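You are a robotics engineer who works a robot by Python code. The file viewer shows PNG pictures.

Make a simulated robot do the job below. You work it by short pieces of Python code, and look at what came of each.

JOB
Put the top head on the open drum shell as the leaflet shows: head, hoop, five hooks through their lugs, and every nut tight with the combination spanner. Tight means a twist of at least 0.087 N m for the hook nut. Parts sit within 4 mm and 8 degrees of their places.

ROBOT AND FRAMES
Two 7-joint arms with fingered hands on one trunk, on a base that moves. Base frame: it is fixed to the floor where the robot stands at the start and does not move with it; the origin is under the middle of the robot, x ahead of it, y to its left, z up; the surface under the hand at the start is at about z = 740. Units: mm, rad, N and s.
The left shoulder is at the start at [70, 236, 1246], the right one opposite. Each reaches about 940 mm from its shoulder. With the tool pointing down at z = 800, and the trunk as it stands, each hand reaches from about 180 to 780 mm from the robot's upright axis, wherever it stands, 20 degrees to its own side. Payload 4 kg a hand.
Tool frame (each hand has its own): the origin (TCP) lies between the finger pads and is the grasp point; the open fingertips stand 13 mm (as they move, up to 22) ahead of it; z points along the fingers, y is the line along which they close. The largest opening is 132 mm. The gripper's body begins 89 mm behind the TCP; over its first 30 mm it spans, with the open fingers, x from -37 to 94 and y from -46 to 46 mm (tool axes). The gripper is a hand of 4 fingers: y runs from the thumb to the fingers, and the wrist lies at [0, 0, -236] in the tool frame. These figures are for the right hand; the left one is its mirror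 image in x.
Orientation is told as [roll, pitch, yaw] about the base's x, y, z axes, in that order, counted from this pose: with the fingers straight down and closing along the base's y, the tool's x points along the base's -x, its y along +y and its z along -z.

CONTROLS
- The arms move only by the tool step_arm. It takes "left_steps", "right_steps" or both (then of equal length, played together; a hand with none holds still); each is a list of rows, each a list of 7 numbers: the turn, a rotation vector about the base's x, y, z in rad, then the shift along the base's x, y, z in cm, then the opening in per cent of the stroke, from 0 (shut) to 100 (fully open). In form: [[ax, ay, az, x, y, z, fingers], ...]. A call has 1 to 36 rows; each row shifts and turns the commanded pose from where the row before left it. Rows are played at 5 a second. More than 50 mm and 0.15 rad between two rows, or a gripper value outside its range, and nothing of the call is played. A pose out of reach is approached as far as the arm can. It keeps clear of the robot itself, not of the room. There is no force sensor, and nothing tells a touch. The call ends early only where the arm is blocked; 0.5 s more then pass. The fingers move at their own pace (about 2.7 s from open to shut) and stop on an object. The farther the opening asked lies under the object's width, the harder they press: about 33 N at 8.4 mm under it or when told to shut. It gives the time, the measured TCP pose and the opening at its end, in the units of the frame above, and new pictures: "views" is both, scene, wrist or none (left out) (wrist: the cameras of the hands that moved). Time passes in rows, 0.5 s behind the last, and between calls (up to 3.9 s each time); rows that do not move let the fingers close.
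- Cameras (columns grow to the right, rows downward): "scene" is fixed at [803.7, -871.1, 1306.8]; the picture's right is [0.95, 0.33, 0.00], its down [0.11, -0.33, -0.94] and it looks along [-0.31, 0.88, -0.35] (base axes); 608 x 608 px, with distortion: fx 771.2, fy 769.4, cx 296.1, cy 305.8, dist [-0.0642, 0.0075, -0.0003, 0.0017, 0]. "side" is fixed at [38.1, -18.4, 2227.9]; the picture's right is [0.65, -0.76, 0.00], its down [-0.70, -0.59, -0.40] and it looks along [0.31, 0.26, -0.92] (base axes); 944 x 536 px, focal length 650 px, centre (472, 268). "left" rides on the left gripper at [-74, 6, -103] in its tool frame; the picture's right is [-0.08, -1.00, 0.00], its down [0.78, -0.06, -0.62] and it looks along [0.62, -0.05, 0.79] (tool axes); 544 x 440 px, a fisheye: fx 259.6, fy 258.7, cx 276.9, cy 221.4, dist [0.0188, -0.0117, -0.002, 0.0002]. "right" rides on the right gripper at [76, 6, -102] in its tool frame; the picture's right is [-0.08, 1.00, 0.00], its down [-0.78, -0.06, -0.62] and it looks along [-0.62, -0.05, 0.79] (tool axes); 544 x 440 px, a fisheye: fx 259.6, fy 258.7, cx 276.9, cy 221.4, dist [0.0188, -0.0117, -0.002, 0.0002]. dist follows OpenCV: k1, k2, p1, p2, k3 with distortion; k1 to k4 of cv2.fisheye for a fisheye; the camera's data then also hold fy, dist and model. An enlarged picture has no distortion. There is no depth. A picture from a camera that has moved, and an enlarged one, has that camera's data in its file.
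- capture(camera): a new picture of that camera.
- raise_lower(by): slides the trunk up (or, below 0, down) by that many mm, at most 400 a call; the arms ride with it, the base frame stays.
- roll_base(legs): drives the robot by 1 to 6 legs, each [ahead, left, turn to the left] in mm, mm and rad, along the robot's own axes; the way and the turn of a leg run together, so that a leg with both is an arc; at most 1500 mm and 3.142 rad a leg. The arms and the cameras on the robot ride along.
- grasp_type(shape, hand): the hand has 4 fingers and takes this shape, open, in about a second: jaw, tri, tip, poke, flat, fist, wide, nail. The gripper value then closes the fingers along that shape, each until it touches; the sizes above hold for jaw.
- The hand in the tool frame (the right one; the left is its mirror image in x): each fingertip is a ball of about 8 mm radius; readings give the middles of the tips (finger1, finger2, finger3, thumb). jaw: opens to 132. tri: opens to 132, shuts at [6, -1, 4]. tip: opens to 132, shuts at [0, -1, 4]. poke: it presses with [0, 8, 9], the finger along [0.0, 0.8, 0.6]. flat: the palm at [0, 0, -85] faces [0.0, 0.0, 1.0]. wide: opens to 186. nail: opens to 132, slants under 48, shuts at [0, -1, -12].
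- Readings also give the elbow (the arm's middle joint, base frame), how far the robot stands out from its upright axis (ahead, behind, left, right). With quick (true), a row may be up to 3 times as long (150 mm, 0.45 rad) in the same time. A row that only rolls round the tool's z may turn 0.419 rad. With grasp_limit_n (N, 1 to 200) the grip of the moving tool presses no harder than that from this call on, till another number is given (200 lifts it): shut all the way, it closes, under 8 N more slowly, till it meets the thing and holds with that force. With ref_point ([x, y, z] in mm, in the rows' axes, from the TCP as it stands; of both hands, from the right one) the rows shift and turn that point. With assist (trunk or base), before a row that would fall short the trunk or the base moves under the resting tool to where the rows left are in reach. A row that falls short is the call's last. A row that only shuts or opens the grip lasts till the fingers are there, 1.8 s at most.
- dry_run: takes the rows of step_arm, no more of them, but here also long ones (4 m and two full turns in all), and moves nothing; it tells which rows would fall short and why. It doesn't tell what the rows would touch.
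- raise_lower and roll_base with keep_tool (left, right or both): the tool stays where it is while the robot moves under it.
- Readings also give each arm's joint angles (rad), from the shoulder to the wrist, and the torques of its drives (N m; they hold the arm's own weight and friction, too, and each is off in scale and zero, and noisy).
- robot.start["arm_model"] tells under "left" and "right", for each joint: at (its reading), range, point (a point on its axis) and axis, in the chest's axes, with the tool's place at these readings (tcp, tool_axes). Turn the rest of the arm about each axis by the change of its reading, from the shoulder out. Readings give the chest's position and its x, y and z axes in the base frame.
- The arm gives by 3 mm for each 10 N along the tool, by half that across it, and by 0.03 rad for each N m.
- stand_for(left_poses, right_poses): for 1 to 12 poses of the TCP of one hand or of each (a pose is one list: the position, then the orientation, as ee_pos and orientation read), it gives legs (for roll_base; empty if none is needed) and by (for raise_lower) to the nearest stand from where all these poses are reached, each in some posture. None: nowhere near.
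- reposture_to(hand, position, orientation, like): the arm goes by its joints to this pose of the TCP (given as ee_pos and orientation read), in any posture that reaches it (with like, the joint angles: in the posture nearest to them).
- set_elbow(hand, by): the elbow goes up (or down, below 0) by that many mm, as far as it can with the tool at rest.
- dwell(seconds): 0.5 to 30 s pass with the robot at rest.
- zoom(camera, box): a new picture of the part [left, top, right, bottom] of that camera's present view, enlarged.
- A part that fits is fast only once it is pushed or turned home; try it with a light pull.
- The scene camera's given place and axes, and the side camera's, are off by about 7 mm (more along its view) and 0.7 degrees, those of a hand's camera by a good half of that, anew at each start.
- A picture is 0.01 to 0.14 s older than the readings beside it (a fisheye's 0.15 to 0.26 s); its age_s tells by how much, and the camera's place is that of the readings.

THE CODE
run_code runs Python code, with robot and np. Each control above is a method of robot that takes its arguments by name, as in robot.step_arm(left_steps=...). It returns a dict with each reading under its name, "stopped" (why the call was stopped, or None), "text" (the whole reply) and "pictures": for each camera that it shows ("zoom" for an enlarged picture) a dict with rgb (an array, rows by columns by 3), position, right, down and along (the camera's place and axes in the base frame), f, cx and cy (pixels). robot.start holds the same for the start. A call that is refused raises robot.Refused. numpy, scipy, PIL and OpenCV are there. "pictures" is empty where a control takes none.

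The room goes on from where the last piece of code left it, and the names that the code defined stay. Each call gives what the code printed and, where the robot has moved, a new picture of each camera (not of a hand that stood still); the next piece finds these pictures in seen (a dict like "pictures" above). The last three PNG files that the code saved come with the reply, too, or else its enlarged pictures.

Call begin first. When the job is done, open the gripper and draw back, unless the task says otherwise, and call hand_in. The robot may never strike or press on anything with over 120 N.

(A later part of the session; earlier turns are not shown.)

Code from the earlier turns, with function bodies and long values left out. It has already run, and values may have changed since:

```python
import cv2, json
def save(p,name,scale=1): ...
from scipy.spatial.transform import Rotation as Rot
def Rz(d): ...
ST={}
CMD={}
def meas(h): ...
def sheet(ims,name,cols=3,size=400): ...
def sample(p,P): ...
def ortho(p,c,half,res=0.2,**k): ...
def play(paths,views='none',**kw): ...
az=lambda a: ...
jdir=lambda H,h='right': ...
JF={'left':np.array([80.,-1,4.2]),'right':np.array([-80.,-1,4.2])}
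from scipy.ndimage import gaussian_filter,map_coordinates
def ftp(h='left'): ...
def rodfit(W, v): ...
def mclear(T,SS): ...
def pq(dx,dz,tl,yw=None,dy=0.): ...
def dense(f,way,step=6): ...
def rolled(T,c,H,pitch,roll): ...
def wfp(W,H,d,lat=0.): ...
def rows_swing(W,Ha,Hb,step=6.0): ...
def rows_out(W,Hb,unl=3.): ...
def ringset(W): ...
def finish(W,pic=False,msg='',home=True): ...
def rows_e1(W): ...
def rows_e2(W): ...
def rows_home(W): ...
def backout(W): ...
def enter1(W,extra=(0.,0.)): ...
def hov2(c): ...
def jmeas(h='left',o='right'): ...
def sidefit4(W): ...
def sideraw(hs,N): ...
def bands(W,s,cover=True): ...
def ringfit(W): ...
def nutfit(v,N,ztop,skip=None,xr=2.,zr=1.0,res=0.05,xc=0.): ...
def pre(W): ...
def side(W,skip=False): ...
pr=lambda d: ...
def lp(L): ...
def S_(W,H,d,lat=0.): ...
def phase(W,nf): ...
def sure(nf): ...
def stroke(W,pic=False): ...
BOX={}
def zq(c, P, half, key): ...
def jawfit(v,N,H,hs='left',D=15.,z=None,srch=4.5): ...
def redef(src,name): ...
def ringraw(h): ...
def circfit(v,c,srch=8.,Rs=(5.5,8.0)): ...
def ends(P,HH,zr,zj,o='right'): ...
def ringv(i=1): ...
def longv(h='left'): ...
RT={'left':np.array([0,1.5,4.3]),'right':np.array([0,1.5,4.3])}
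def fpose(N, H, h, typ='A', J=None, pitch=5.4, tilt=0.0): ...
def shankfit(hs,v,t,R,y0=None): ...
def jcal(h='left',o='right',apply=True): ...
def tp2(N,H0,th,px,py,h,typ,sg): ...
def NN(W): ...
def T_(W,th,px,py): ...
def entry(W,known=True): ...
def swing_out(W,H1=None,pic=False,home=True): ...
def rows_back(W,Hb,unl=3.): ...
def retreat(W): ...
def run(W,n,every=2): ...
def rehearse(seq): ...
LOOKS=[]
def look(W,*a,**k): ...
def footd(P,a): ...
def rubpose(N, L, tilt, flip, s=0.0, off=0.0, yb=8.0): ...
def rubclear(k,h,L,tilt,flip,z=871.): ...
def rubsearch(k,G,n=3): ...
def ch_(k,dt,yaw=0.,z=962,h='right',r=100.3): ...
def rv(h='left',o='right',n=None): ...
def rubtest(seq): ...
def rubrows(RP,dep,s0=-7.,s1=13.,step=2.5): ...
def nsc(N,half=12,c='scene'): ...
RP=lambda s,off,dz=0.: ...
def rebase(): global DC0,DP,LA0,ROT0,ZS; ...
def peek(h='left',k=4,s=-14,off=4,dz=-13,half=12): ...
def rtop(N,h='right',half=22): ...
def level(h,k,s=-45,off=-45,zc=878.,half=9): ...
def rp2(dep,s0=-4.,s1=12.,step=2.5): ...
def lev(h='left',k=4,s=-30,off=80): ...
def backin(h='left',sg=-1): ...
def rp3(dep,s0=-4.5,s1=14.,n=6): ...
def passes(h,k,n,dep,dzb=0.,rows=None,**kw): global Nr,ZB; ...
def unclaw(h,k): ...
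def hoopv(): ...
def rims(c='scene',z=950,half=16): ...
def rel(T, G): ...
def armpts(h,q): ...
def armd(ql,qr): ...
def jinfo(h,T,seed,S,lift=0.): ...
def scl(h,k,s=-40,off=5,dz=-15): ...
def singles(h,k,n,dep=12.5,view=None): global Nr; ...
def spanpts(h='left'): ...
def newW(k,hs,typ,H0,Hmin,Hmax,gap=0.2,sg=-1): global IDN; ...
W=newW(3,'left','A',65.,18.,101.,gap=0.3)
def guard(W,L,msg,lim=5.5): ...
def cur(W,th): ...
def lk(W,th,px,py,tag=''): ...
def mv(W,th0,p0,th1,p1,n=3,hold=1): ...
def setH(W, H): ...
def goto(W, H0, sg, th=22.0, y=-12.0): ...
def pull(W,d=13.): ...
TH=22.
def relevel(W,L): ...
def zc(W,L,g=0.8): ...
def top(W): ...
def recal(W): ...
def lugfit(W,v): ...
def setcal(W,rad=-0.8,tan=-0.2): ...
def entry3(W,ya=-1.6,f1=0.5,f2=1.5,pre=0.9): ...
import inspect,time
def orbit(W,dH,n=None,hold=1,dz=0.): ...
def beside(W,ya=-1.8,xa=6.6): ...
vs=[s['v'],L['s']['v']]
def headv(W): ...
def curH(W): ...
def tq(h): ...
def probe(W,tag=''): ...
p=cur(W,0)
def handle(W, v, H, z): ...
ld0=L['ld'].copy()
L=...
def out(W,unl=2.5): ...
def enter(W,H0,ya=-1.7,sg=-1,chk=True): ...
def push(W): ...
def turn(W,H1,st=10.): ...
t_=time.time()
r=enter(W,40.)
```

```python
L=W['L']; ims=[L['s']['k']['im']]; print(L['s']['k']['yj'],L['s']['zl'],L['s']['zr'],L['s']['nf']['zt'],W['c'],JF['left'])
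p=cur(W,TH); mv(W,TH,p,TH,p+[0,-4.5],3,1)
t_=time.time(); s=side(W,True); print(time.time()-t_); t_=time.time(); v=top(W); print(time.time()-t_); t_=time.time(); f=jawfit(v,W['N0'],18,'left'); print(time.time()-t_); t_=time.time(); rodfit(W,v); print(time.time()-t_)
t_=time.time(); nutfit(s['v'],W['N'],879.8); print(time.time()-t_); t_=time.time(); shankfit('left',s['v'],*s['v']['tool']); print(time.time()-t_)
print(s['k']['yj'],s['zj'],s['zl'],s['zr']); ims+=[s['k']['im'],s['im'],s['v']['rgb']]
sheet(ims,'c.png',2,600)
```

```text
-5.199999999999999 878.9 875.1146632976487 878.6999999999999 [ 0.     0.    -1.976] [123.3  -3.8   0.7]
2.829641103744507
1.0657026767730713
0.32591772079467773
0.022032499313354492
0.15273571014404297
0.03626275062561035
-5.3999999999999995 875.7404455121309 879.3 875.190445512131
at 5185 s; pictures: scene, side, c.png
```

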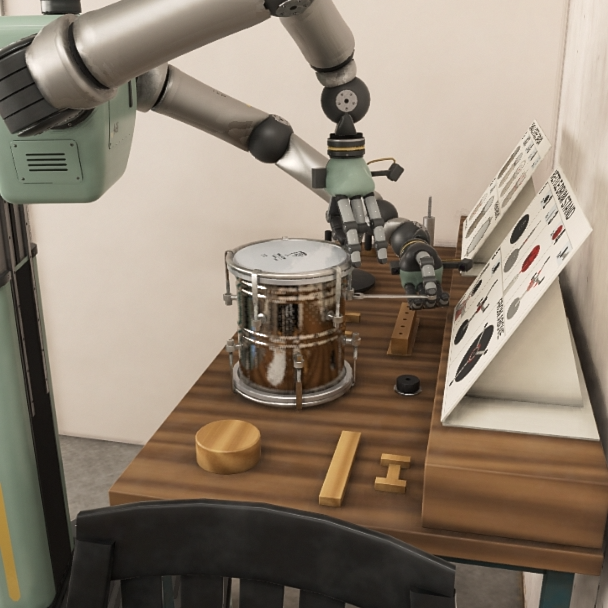

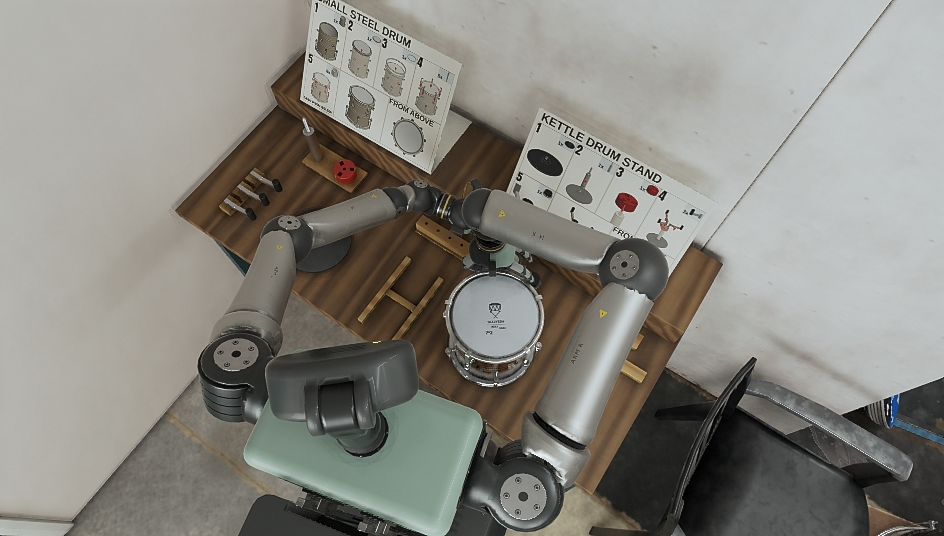

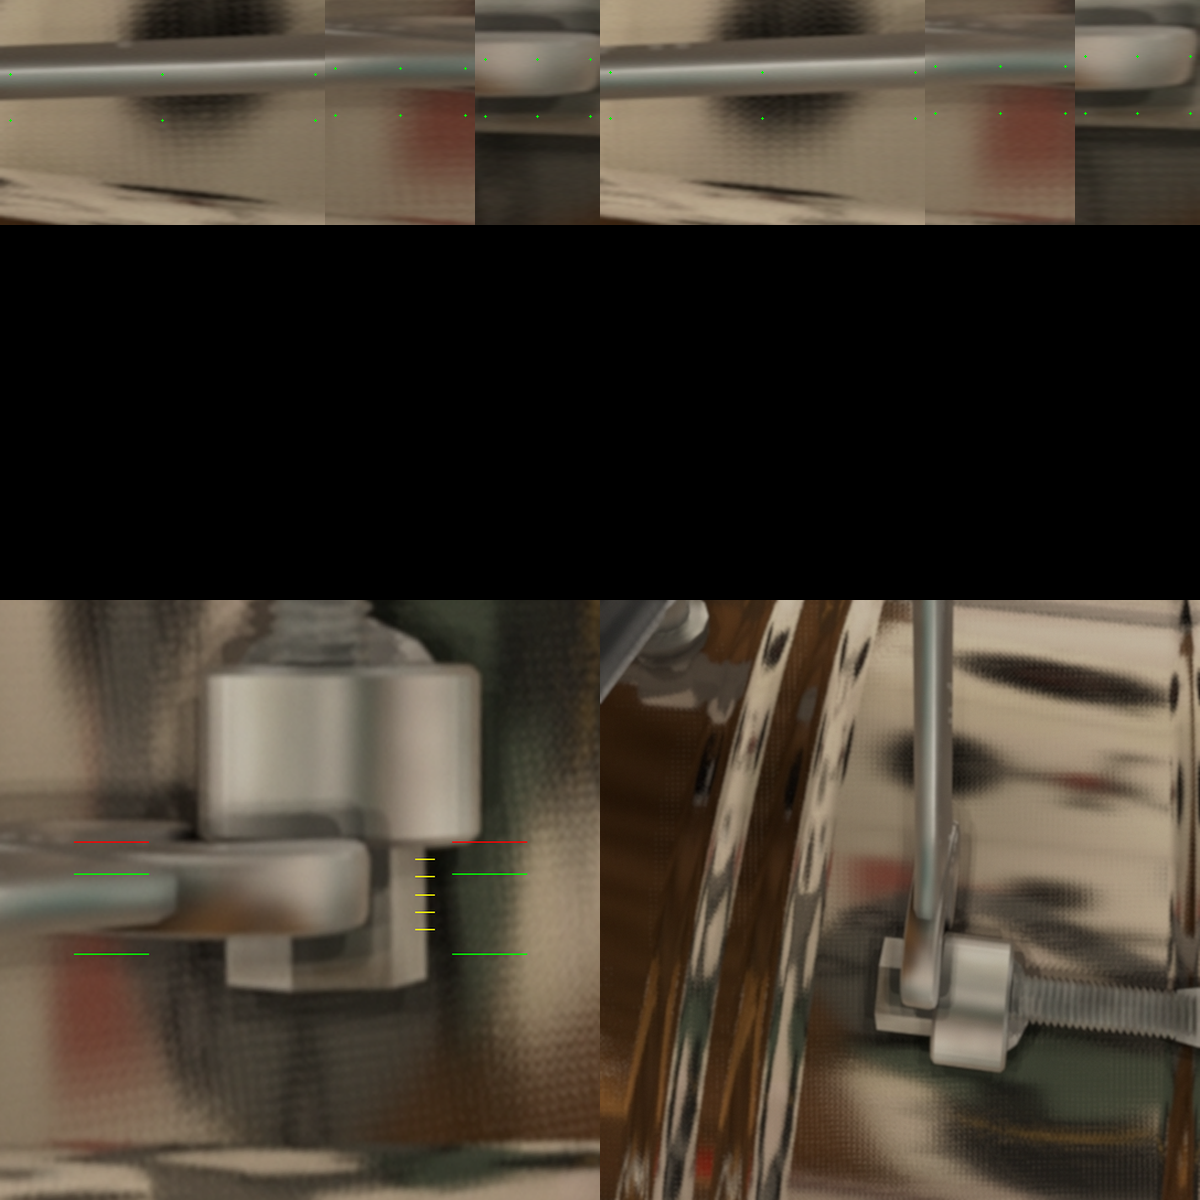

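```python
VS=vs+[L['s']['v'],s['v']]
p=cur(W,TH); mv(W,TH,p,TH,p+[0,-7.],3,1); RT['left'][1]=-0.2
redef('''def shankfit(hs,v,t,R,y0=None):
    J=JF[hs]; sg=np.sign(J[0]); res=0.08; yr=RT[hs][1]; La=abs(J[0]-RT[hs][0]); ys=np.arange(-11,11,res); off=np.arange(-6.5,6.5,0.05); tot=np.zeros(len(off)); parts=[]; sc=[]
    for (a,b,dz,ths,wt) in ((-62,-42,0.,(3.9,4.3),0.8),(-42,-24,0.,(3.9,4.3),0.8),(-4,6,-10.2,(4.55,),0.7)):
        xs=abs(J[0])+np.arange(a,b,0.25); fr=(xs-sg*RT[hs][0])/La; yc=yr+(J[1]-yr)*fr-dz*np.tan(np.radians(PITCH[hs]))*ROLLS[hs]; zc_=RT[hs][2]+(J[2]-RT[hs][2])*fr+dz
        Q=np.stack(np.broadcast_arrays(sg*xs[None],yc[None]+ys[:,None],zc_[None]),-1); im=sample(v,t+Q@R.T); I=im.astype(float); nrm=gaussian_filter(I.mean(-1),(3,2))+40
        g=np.sqrt(np.linalg.norm(gaussian_filter(I,(1.6,1.5,0),order=(1,0,0)),axis=-1)/nrm*100); o=off[:,None]*fr[None]
        at=lambda d: np.mean([np.interp(o[:,i]+d,ys,g[:,i]) for i in range(0,len(xs),2)],0); S=[]
        for th in ths:
            A,B=at(-th/2)-0.6*at(-th/2-0.7),at(th/2)-0.6*at(th/2+0.7); S.append(1.5*np.minimum(A,B)+0.25*(A+B))
        s=maximum_filter1d(np.max(S,0),7 if dz==0 else 9)*0.7+0.3*np.max(S,0)
        if dz==0:
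            Ig=np.log(I.mean(-1)+20); va=np.sqrt(np.abs(Ig[:,6:]-Ig[:,:-6]).mean(1)); vt=lambda d: np.interp(off*fr.mean()+d,ys,va)
            s=s+6*((vt(-2.7)+vt(2.7))/2-np.mean([vt(d) for d in (-1.6,-1,0,1,1.6)],0))
        tot+=wt*s; parts.append((cv2.resize(im,None,fx=3.125,fy=1,interpolation=cv2.INTER_CUBIC),fr.mean(),ths[-1])); sc.append(s)
    tot-=0.1*np.maximum(np.abs(off)-1.5,0); i=tot.argmax(); o=off[i]; mg=tot[i]-tot[np.abs(off-o)>1.3].max()
    for im,f,th in parts:
        for x in (10,im.shape[1]//2,im.shape[1]-10):
            for e in (-th/2,th/2): cv2.circle(im,(x,int(round((o*f+e+11)/res))),2,(0,255,0),-1)
    yj=J[1]+o+0.6
    return dict(s=tot[i]+1,mg=mg,sc=np.round([q[i] for q in sc],1),y55=yr+(yj-yr)*(La-45)/La,sl=0.,sl2=0.,th=3.7,yj=yj,im=np.hstack([p[0] for p in parts]),P=t+R@[J[0],yj-0.6,J[2]])
''','shankfit')
from scipy.ndimage import maximum_filter1d
s=side(W,True); VS.append(s['v']); ims=[]
for v in VS:
    t,R=v['tool']; k=shankfit('left',v,t,R); print(round(k['s'],1),round(k['mg'],1),k['sc'],round(k['yj']-0.6,1)); ims.append(k['im'])
save(np.vstack(ims),'c.png')
```

```text
9.7 1.9 [5.1 4.8 1.2] -2.1
9.2 1.1 [4.9 3.9 1.8] -0.8
8.7 4.4 [4.  3.6 2.5] -6.8
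6.4 0.1 [1.6 2.9 3. ] -7.8
11.8 6.6 [6.1 4.5 3.4] -4.2
at 5187 s; pictures: scene, left, side, c.png
```

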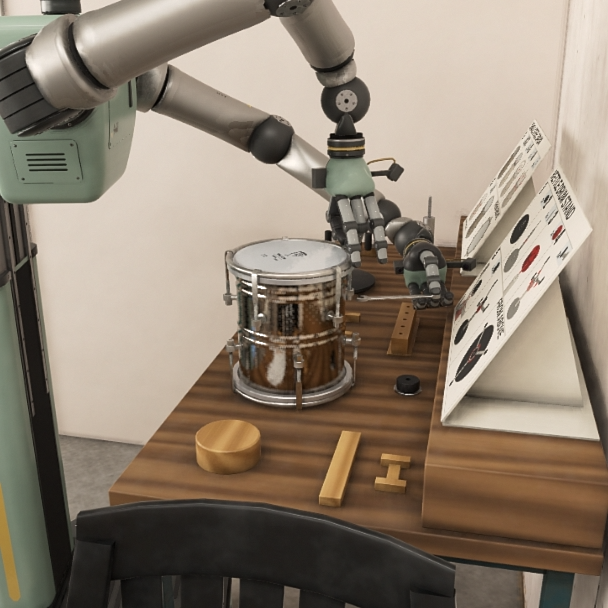

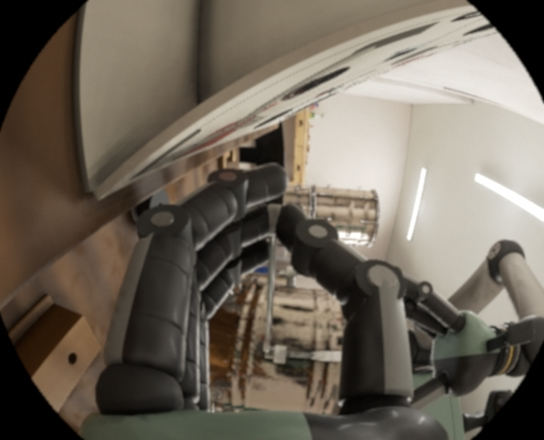

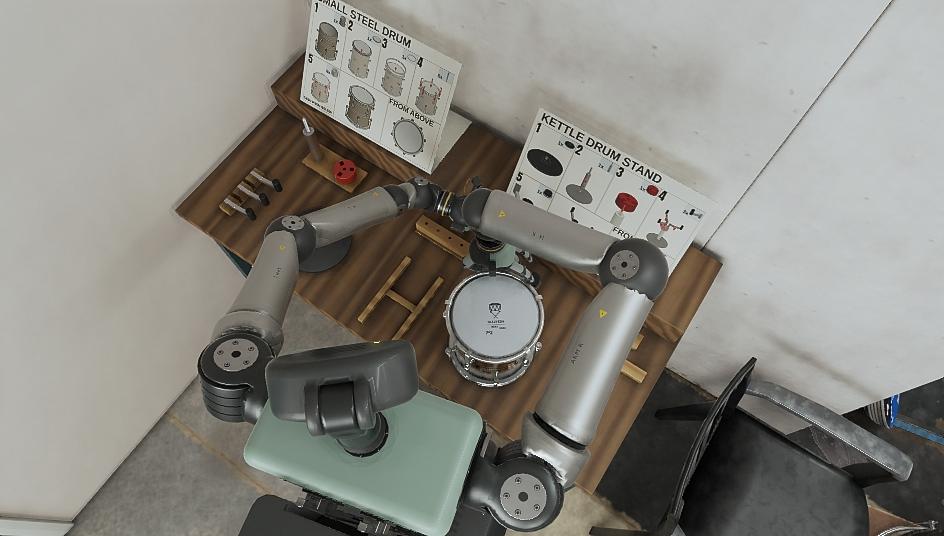

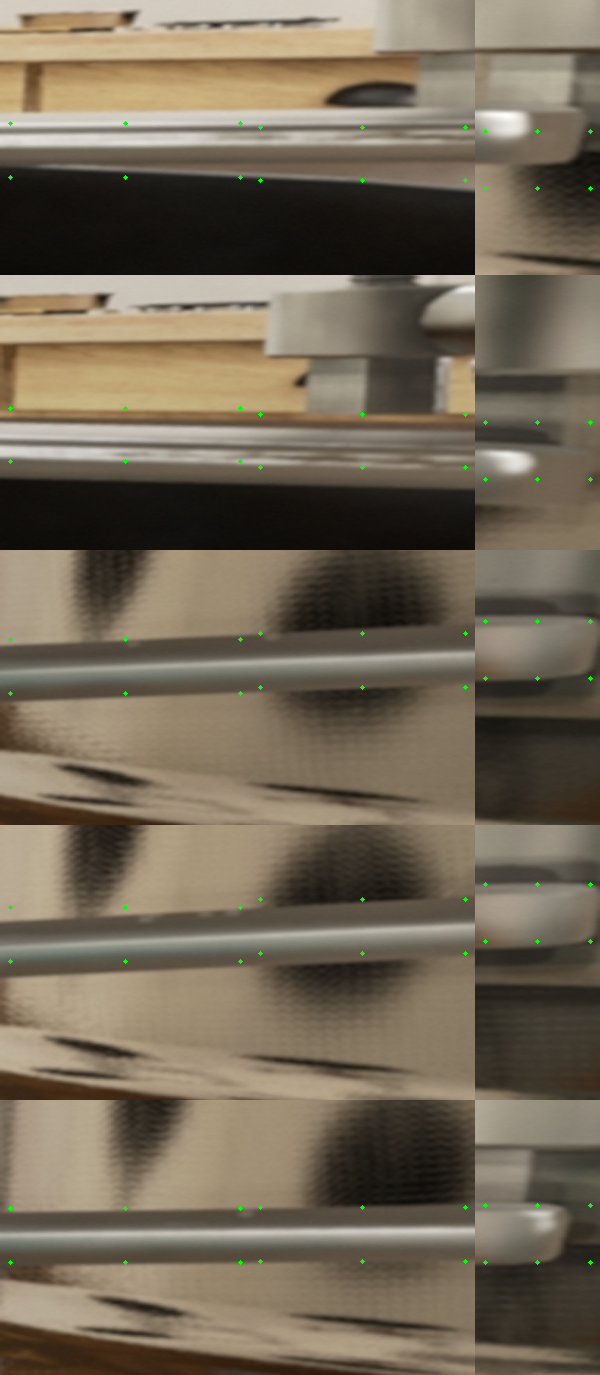

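```python
FREE=[True]
redef(inspect.getsource(shankfit).replace("tot-=0.1*np.maximum(np.abs(off)-1.5,0)","tot-=(6. if FREE[0] else 0.7)*np.maximum(np.abs(off)-0.6,0)").replace("(4.55,),0.7)","(4.55,),1.2)"),'shankfit')
JF['left'][1]=-4.1; W['zb']=0.; W['low']=0.5
src=inspect.getsource(enter).replace("hs=W['hs']; goto(W,H0,sg); ","hs=W['hs']; FREE[0]=True; goto(W,H0,sg)").replace("L=lk(W,TH,5.3,ya,'touch'); tx,ty=L['tip']\n    if tx>5.95","FREE[0]=False; L=lk(W,TH,5.3,ya,'touch'); tx,ty=L['tip']\n    if tx>5.95").replace("zc(W,L,0.5); ","")
redef(src,'enter'); redef(inspect.getsource(push).replace("zc(W,L,0.5); mv(W,0,p,0,p+[0.6","zc(W,L,0.3); mv(W,0,p,0,p+[0.6").replace("zc(W,L,0.5)","zc(W,L,0.3)"),'push')
LOOKS.clear(); W['c'][2]=0; t_=time.time(); r=enter(W,38.5,chk=False); print(r,time.time()-t_)
sheet(LOOKS[-2]+LOOKS[-1],'c.png',2,600)
```

```text
off cmd [  7. -12.] tip 7.5 -13.4 e -0.5 -0.5 u 0.1 0.0 z 876.2(5.8) a 0.0 s 2.7 ph 25(4.4,1.9)
beside cmd [ 6.  -3.6] tip 5.6 -5.2 e -1.8 0.4 u 0.1 0.0 z 876.6(10.8) a 0.0 s 2.3 ph 23(2.2,0.4)
beside cmd [ 6.6 -3.2] tip 6.7 -4.3 e -0.7 1.3 u 0.1 0.0 z 875.3(5.3) a -0.5 s 2.2 ph 2(2.4,0.4)
beside cmd [ 6.4 -1. ] tip 6.4 -2.1 e -0.9 0.5 u 0.1 0.1 z 875.4(7.2) a -1.0 s 2.3 ph 25(2.7,0.5)
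touch cmd [ 4.4 -0.8] tip 5.4 -2.0 e -0.9 0.5 u 0.1 0.0 z 878.0(10.5) a -0.5 s 2.4 ph 24(3.3,0.0)
half cmd [ 4.2 -0.6] tip 5.5 -1.4 e -0.8 1.1 u 0.1 0.1 z 875.7(8.3) a -0.5 s 2.4 ph 23(4.8,3.5)
sq cmd [ 4.2 -0.5] tip 5.5 -1.5 e -0.7 1.3 u 0.1 0.2 z 875.4(6.9) a 0.0 s 2.3 ph 1(2.0,0.1)
in cmd [4.8 1.3] tip 5.5 -0.3 e -0.7 0.7 u 0.1 0.2 z 875.5(6.7) a 0.0 s 2.2 ph 22(3.9,2.1)
in cmd [4.9 3.1] tip 5.4 1.6 e -0.8 1.5 u 0.1 0.3 z 875.1(9.0) a -1.5 s 1.8 ph 23(4.0,1.8)
home H 38.5 lag -0.66 yaw 0.02 | a -3.5 tip 5.1 6.9 z 876.4(11.8) s 1.6 ld [ 0.01 -0.3 ] rel 12(0.8) fz 4.1 3.2 sep 14.4 tq [18.23  3.23  9.18  2.65  1.62  0.74 -0.21]
ok 73.29984831809998
at 5203 s; pictures: scene, left, side, c.png
```

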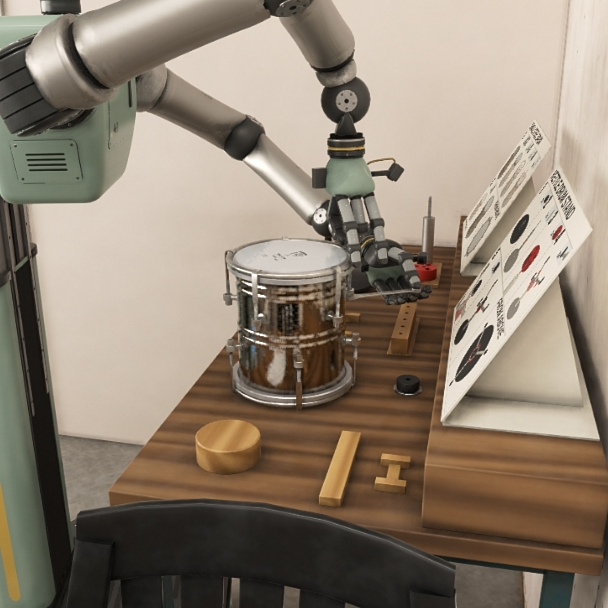

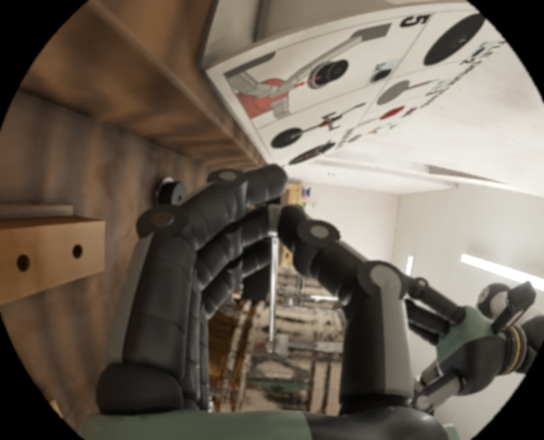

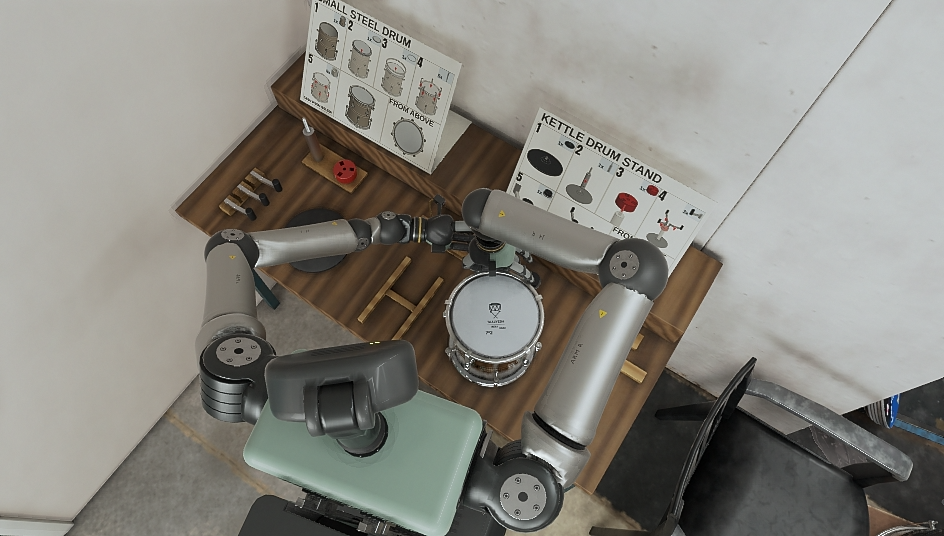

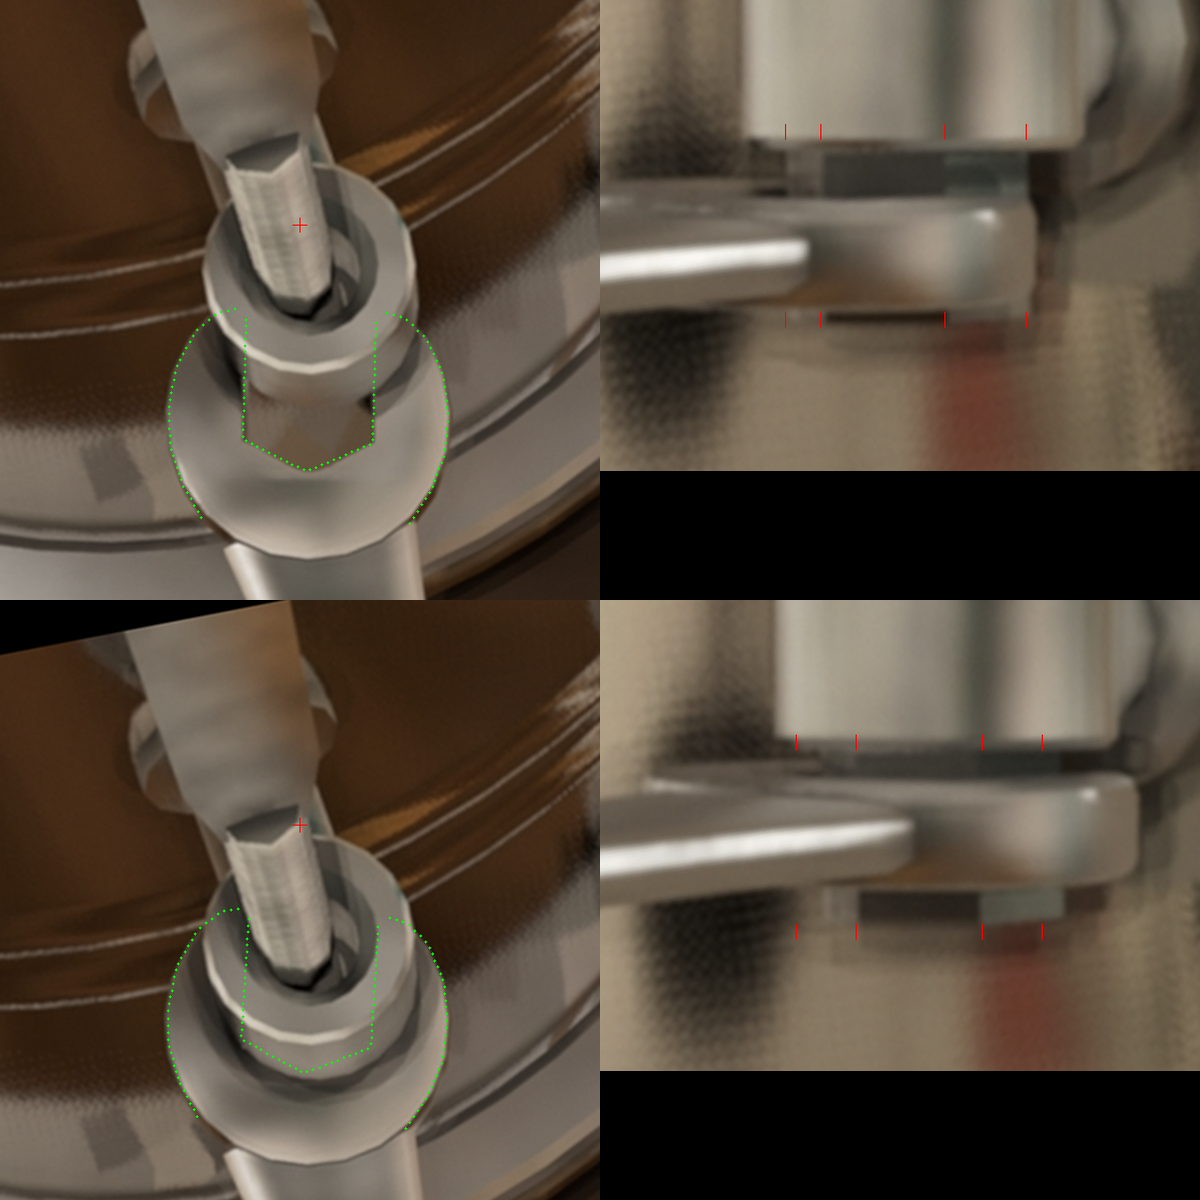

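```python
def hfit(W,L,H):
    ex=az(H); ey=Rz(90)@ex; N=W['N0']+W['cal']; rs=np.arange(14.,34.,0.25); ys=np.arange(-10,10,0.05)
    Q=np.r_[N[:2],L['s']['zj']+0.8]+rs[None,:,None]*ex+ys[:,None,None]*ey; im=sample(L['v'],Q); I=im.astype(float); ok_=(I.sum(-1).min(0)>0)
    g=np.sqrt(np.linalg.norm(gaussian_filter(I,(2.5,1.5,0),order=(1,0,0)),axis=-1)); res=[]; idx=np.where(ok_)[0]
    for sg in (-1,1):
        best=(-9,)
        for a in np.arange(-6,6,0.1):
            p=np.mean([np.interp(ys+np.tan(np.radians(a))*(rs[i]-24),ys,g[:,i]) for i in idx[::2]],0); m=(ys*sg>3.5)&(ys*sg<8.5); i=np.where(m)[0][p[m].argmax()]
            if p[i]>best[0]: best=(p[i],a,ys[i])
        res.append(best)
    return np.array(res),im
src=inspect.getsource(probe).replace("w=np.degrees(","hf,L['him']=hfit(W,L,H); L['ha']=hf[:,1].mean(); w=np.degrees(").replace("'| a %.1f tip","'sh %.1f %.1f y %.1f %.1f'%(hf[0,1],hf[1,1],hf[0,2],hf[1,2]),'| a %.1f tip").replace(",'tq',tq(hs).round(2)","")
redef(src,'probe'); print(hfit(W,W['L'],curH(W))[0])
LOOKS.clear(); print(turn(W,100.,10.3)); sheet(LOOKS[-1]+[W['L']['him'],W['L']['v']['rgb']],'c.png',2,600)
```

```text
[[ 3.919  4.    -8.5  ]
 [ 3.534 -2.9    3.7  ]]
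 H 48.7 lag 1.18 yaw -0.20 sh 2.4 -4.0 y -8.5 3.7 | a 4.0 tip 6.1 6.9 z 876.5(12.8) s 1.7 ld [ 0.06 -0.2 ] rel -2(2.7) fz 5.3 3.2 sep 14.0
 H 59.0 lag 1.41 yaw -0.03 sh 0.3 -3.4 y -8.5 3.5 | a -0.5 tip 5.5 7.5 z 876.3(9.4) s 1.7 ld [-0.08 -0.18] rel -2(2.5) fz 4.1 3.6 sep 14.1
 H 69.2 lag 0.70 yaw 0.04 sh 4.8 -3.4 y -8.5 3.5 | a 4.0 tip 6.0 7.2 z 876.1(8.2) s 1.6 ld [-0.09 -0.38] rel 1(3.1) fz 4.1 3.6 sep 14.1
 H 79.5 lag 0.15 yaw -0.18 sh 5.0 -3.7 y -8.5 3.5 | a 4.0 tip 6.1 7.0 z 876.3(8.5) s 1.6 ld [ 0.02 -0.32] rel -3(3.0) fz 4.1 3.6 sep 14.1
 H 89.7 lag 0.98 yaw -0.00 sh 4.5 -4.3 y -8.5 3.5 | a 1.0 tip 5.6 7.2 z 876.3(11.2) s 1.6 ld [-0.   -0.33] rel -3(2.1) fz 4.1 3.6 sep 14.1
 H 100.0 lag 0.57 yaw 0.11 sh -0.0 -6.0 y -8.5 3.5 | a -4.0 tip 5.0 7.6 z 876.3(14.7) s 1.6 ld [-0.02 -0.26] rel -2(3.4) fz 4.1 3.6 sep 14.1
True
at 5212 s; pictures: scene, left, side, c.png
```

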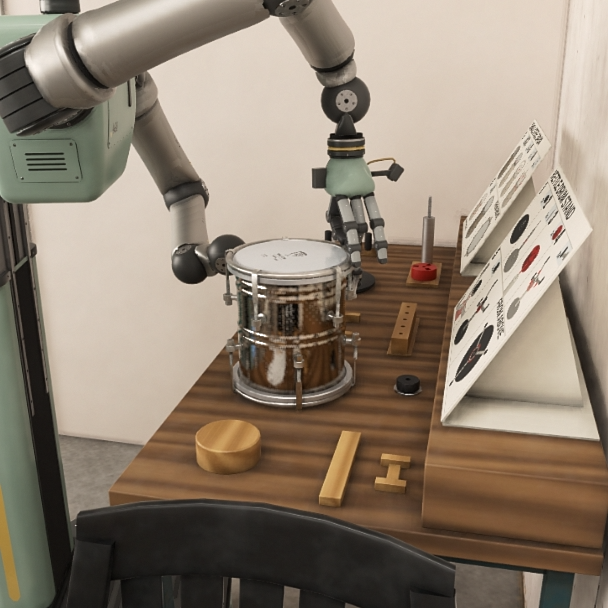

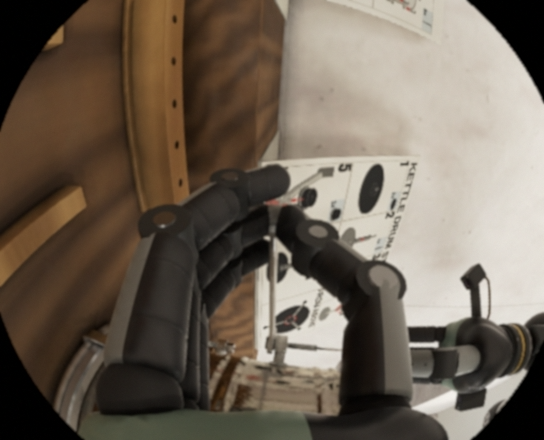

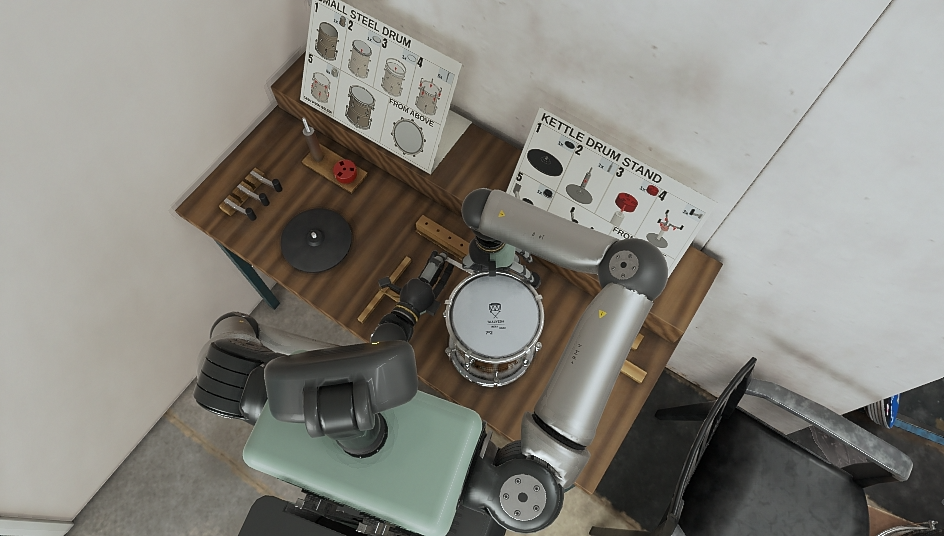

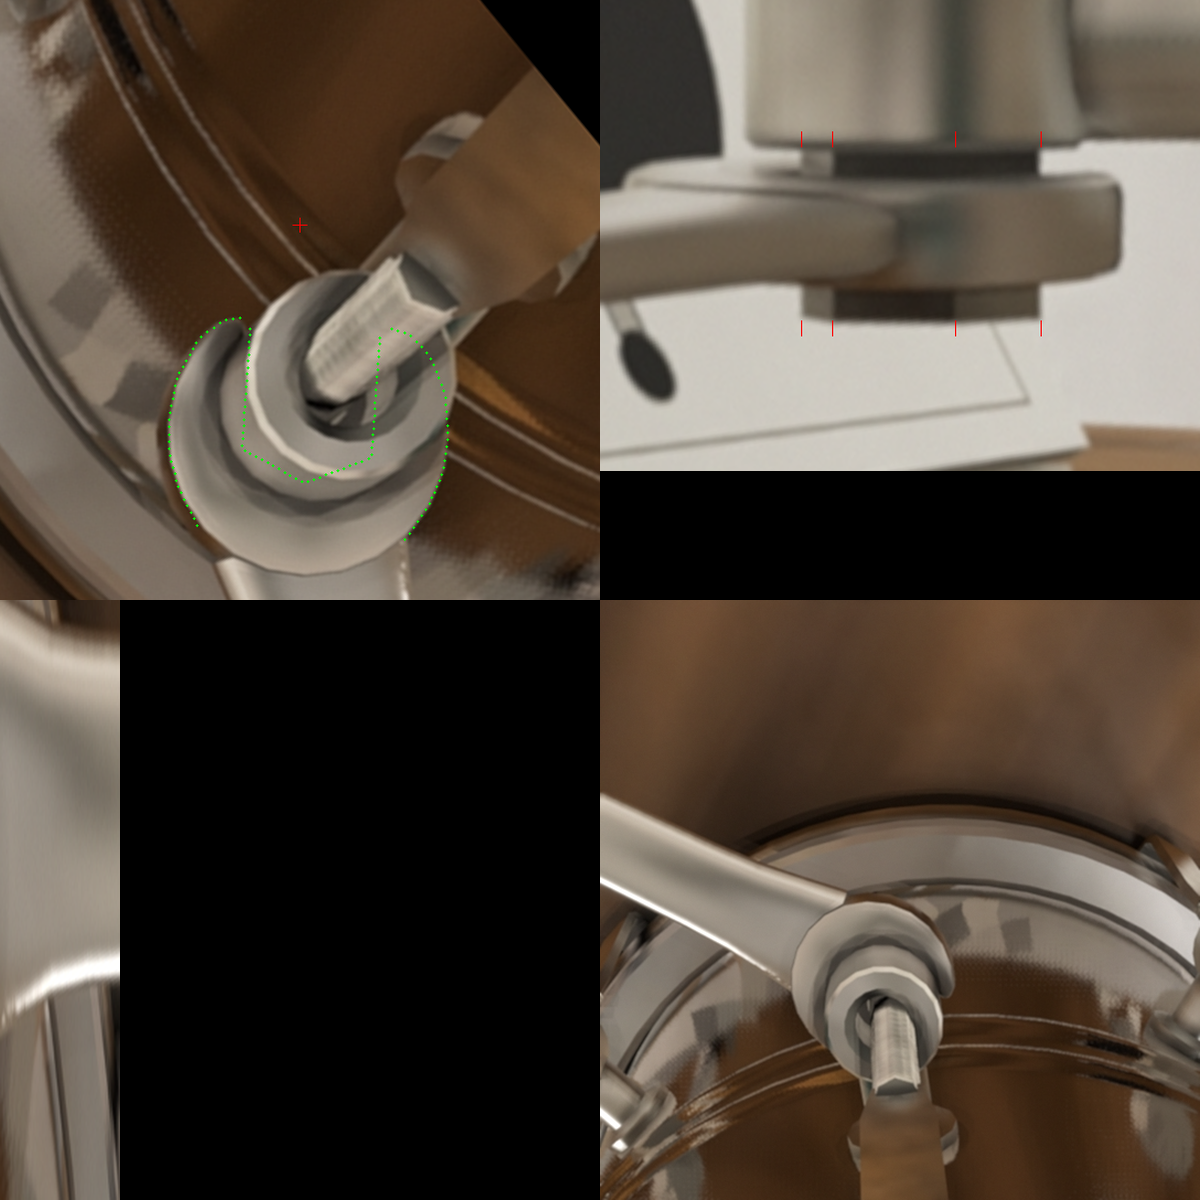

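```python
def ringpic(h):
    t,R=meas(h); v,z=zq(h,t+R@np.array([np.sign(JF[h][0])*12,0,4.]),26,('ring',h)); return z['rgb']
def flow(a,b,pts,half=28,r=14):
    A=cv2.cvtColor(a,cv2.COLOR_RGB2GRAY).astype(np.float32); B=cv2.cvtColor(b,cv2.COLOR_RGB2GRAY).astype(np.float32); o=[]
    hp=lambda I: cv2.GaussianBlur(I,(0,0),1.5)-cv2.GaussianBlur(I,(0,0),8); A,B=hp(A),hp(B)
    for x,y in pts:
        M=cv2.matchTemplate(B[y-half-r:y+half+r+1,x-half-r:x+half+r+1],A[y-half:y+half+1,x-half:x+half+1],cv2.TM_CCOEFF_NORMED); j,i=np.unravel_index(M.argmax(),M.shape); j=np.clip(j,1,2*r-1); i=np.clip(i,1,2*r-1)
        q=lambda l,c,u: 0.5*(l-u)/(l-2*c+u)
        o.append((i-r+q(*M[j,i-1:i+2]),j-r+q(*M[j-1:j+2,i]),M.max()))
    return np.array(o)
RP_=[ringpic('left')]; 
for d in (-1.5,-1.5):
    orbit(W,d,n=2); RP_.append(ringpic('left'))
print(RP_[0].shape); sheet(RP_,'c.png',2,544)
```

```text
(544, 544, 3)
at 5215 s; pictures: scene, left, side, c.png
```

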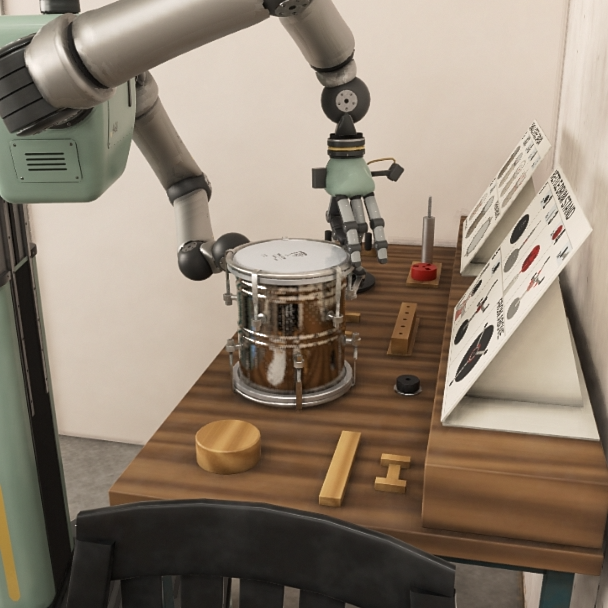

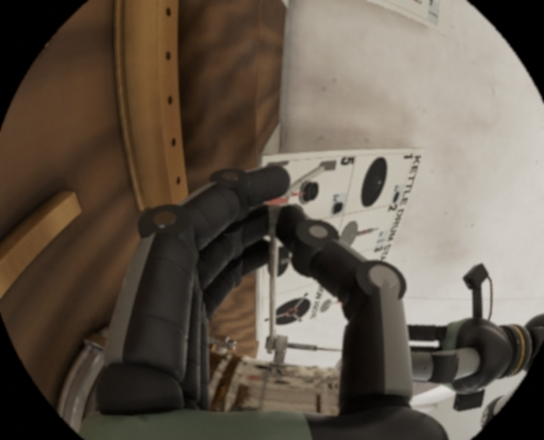

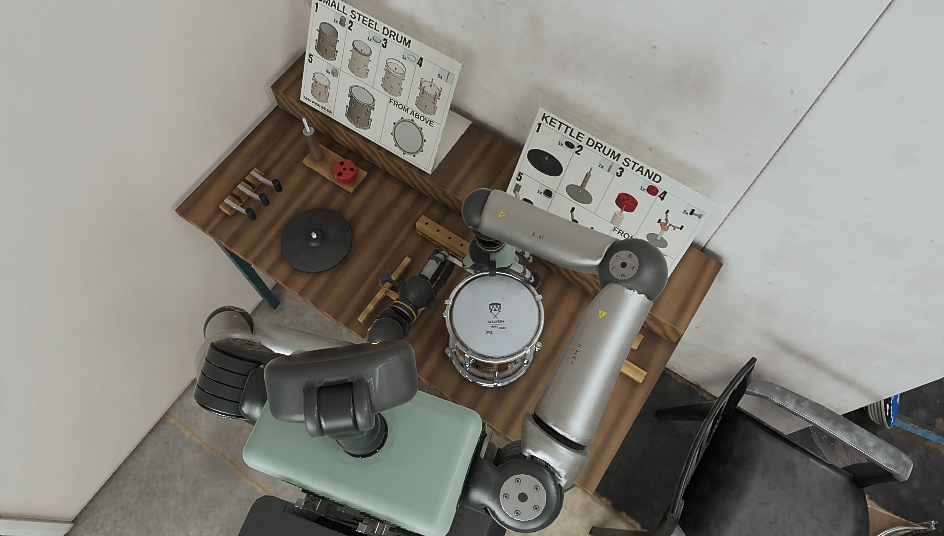

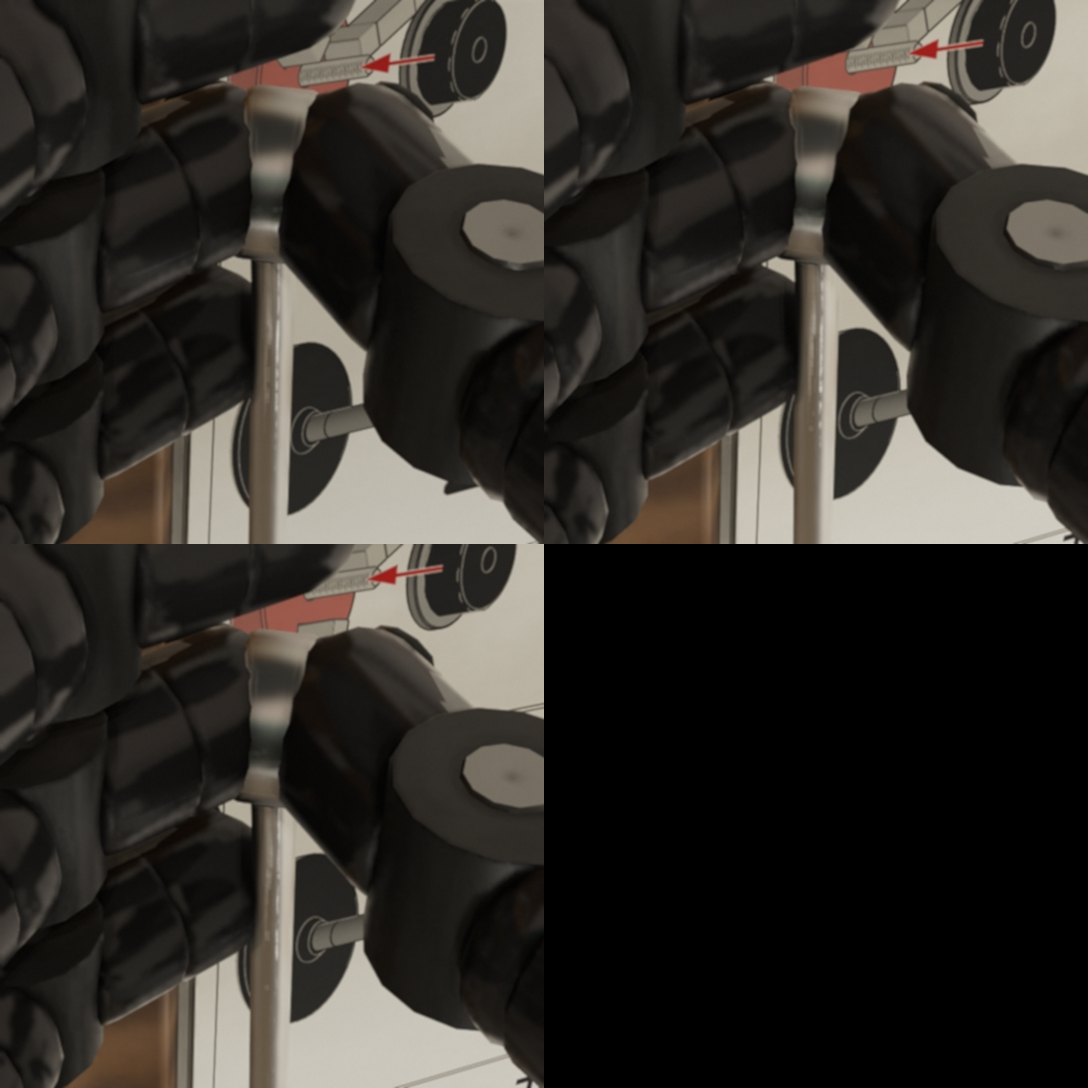

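```python
PT=[(268,240),(272,150),(470,232),(190,200),(180,380),(110,150)]
T=CMD['left']; j=jdir(curH(W),'left'); play({'left':[(T[0]-j*d,T[1]) for d in (1.5,4.5,9,14,18)]}); RP_.append(ringpic('left'))
for b in RP_[:3]: print(np.round(flow(RP_[3],b,PT)[:,:2],2).tolist())
FREE[0]=True; s=side(W,False); print(s['nf']['caz'],s['nf']['s'],s['nf']['mg'],s['gap']); sheet([s['im'],s['nf']['im']],'c.png',2,600)
```

```text
[[1.97, -1.55], [3.3, -3.19], [1.17, -0.88], [-1.74, 2.93], [-3.3, -5.23], [-2.15, 1.1]]
[[1.65, -0.66], [2.36, -2.57], [0.8, -0.6], [-1.83, 3.02], [-3.22, -5.15], [-2.06, 1.09]]
[[2.06, -1.42], [2.74, -3.23], [1.39, -0.86], [0.45, 1.17], [-2.72, -3.32], [-0.17, 0.04]]
14.390297668255812 4.197606353037133 0.2973575287706143 -0.20000000000004547
at 5217 s; pictures: scene, left, side, c.png
```

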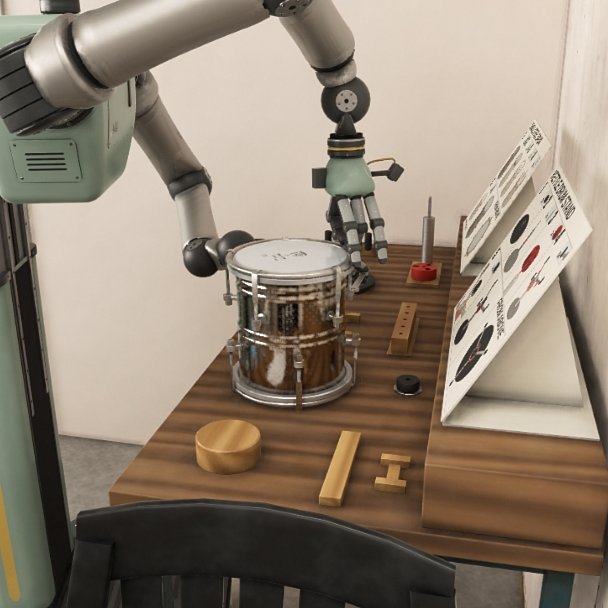

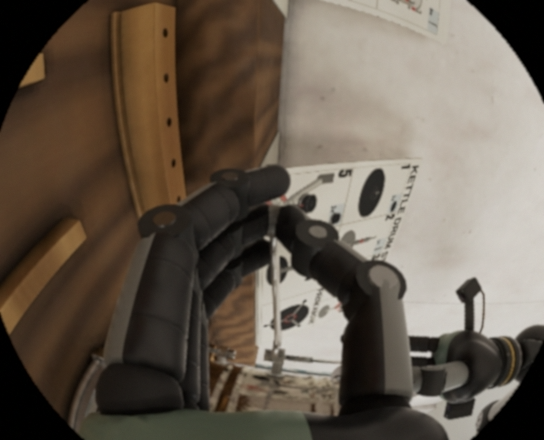

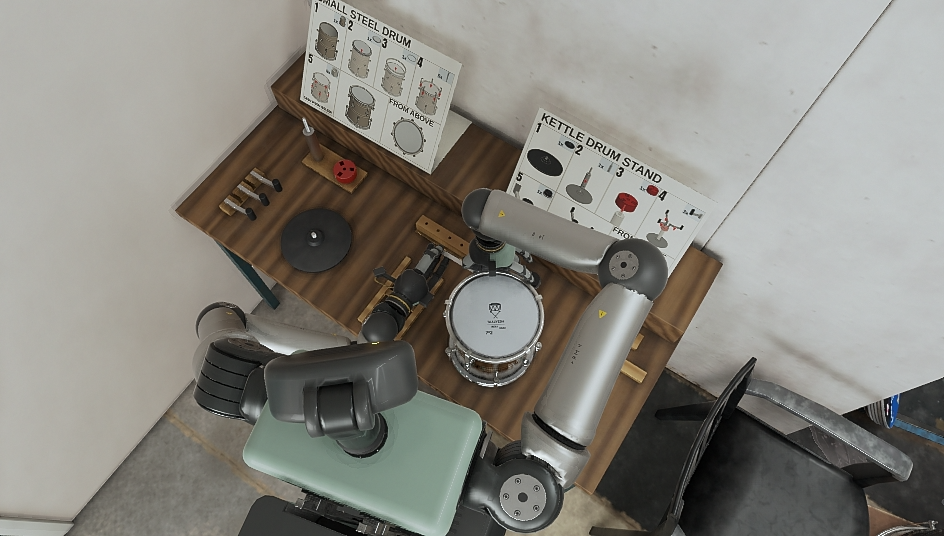

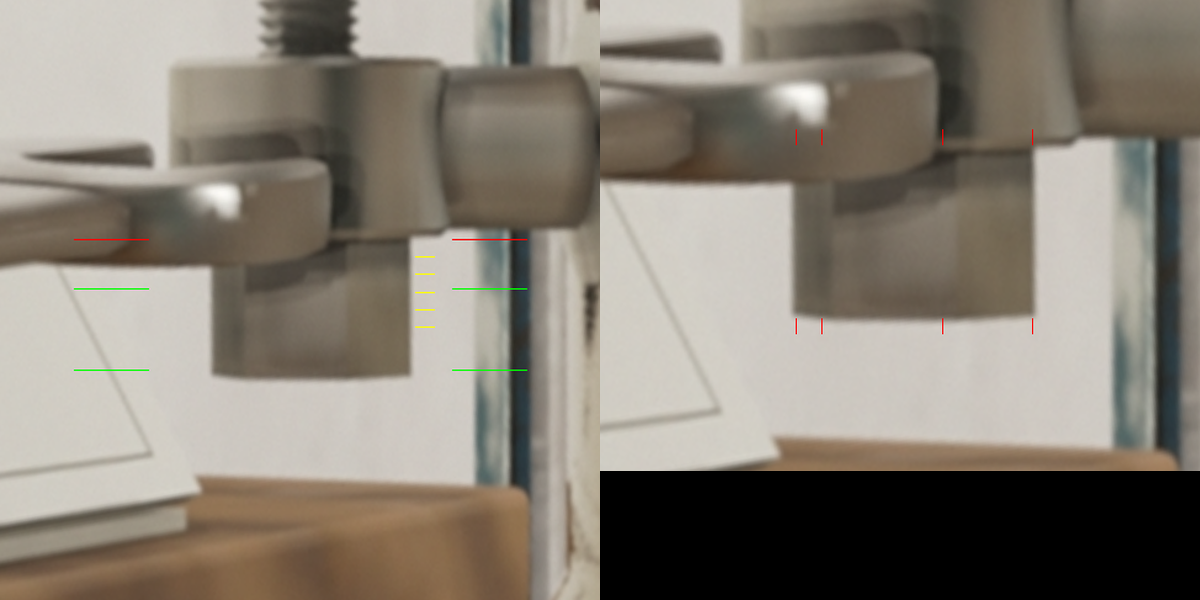

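```python
ftp(); FREE[0]=False; JF0=JF['left'].copy(); JF['left'][1]=-9; k=shankfit('left',s['v'],*s['v']['tool']); print(pr({a:b for a,b in k.items() if a!='im'})); JF['left']=JF0.copy()
sheet([RP_[0],RP_[3],k['im'],top(W)['rgb']],'c.png',2,544)
```

```text
left w 0.0 fy [ 2.4  6.   6.4 -7.8] fz [4.5 4.7 4.6 3.6] fx [-23.2   0.   22.9   0.5]
{'s': 5.98, 'mg': 0.41, 'sc': [1.8, 1.7, 2.1], 'y55': -6.11, 'sl': 0.0, 'sl2': 0.0, 'th': 3.7, 'yj': -9.5, 'P': [493.97, 324.28, 880.2]}
at 5217 s; pictures: c.png
```

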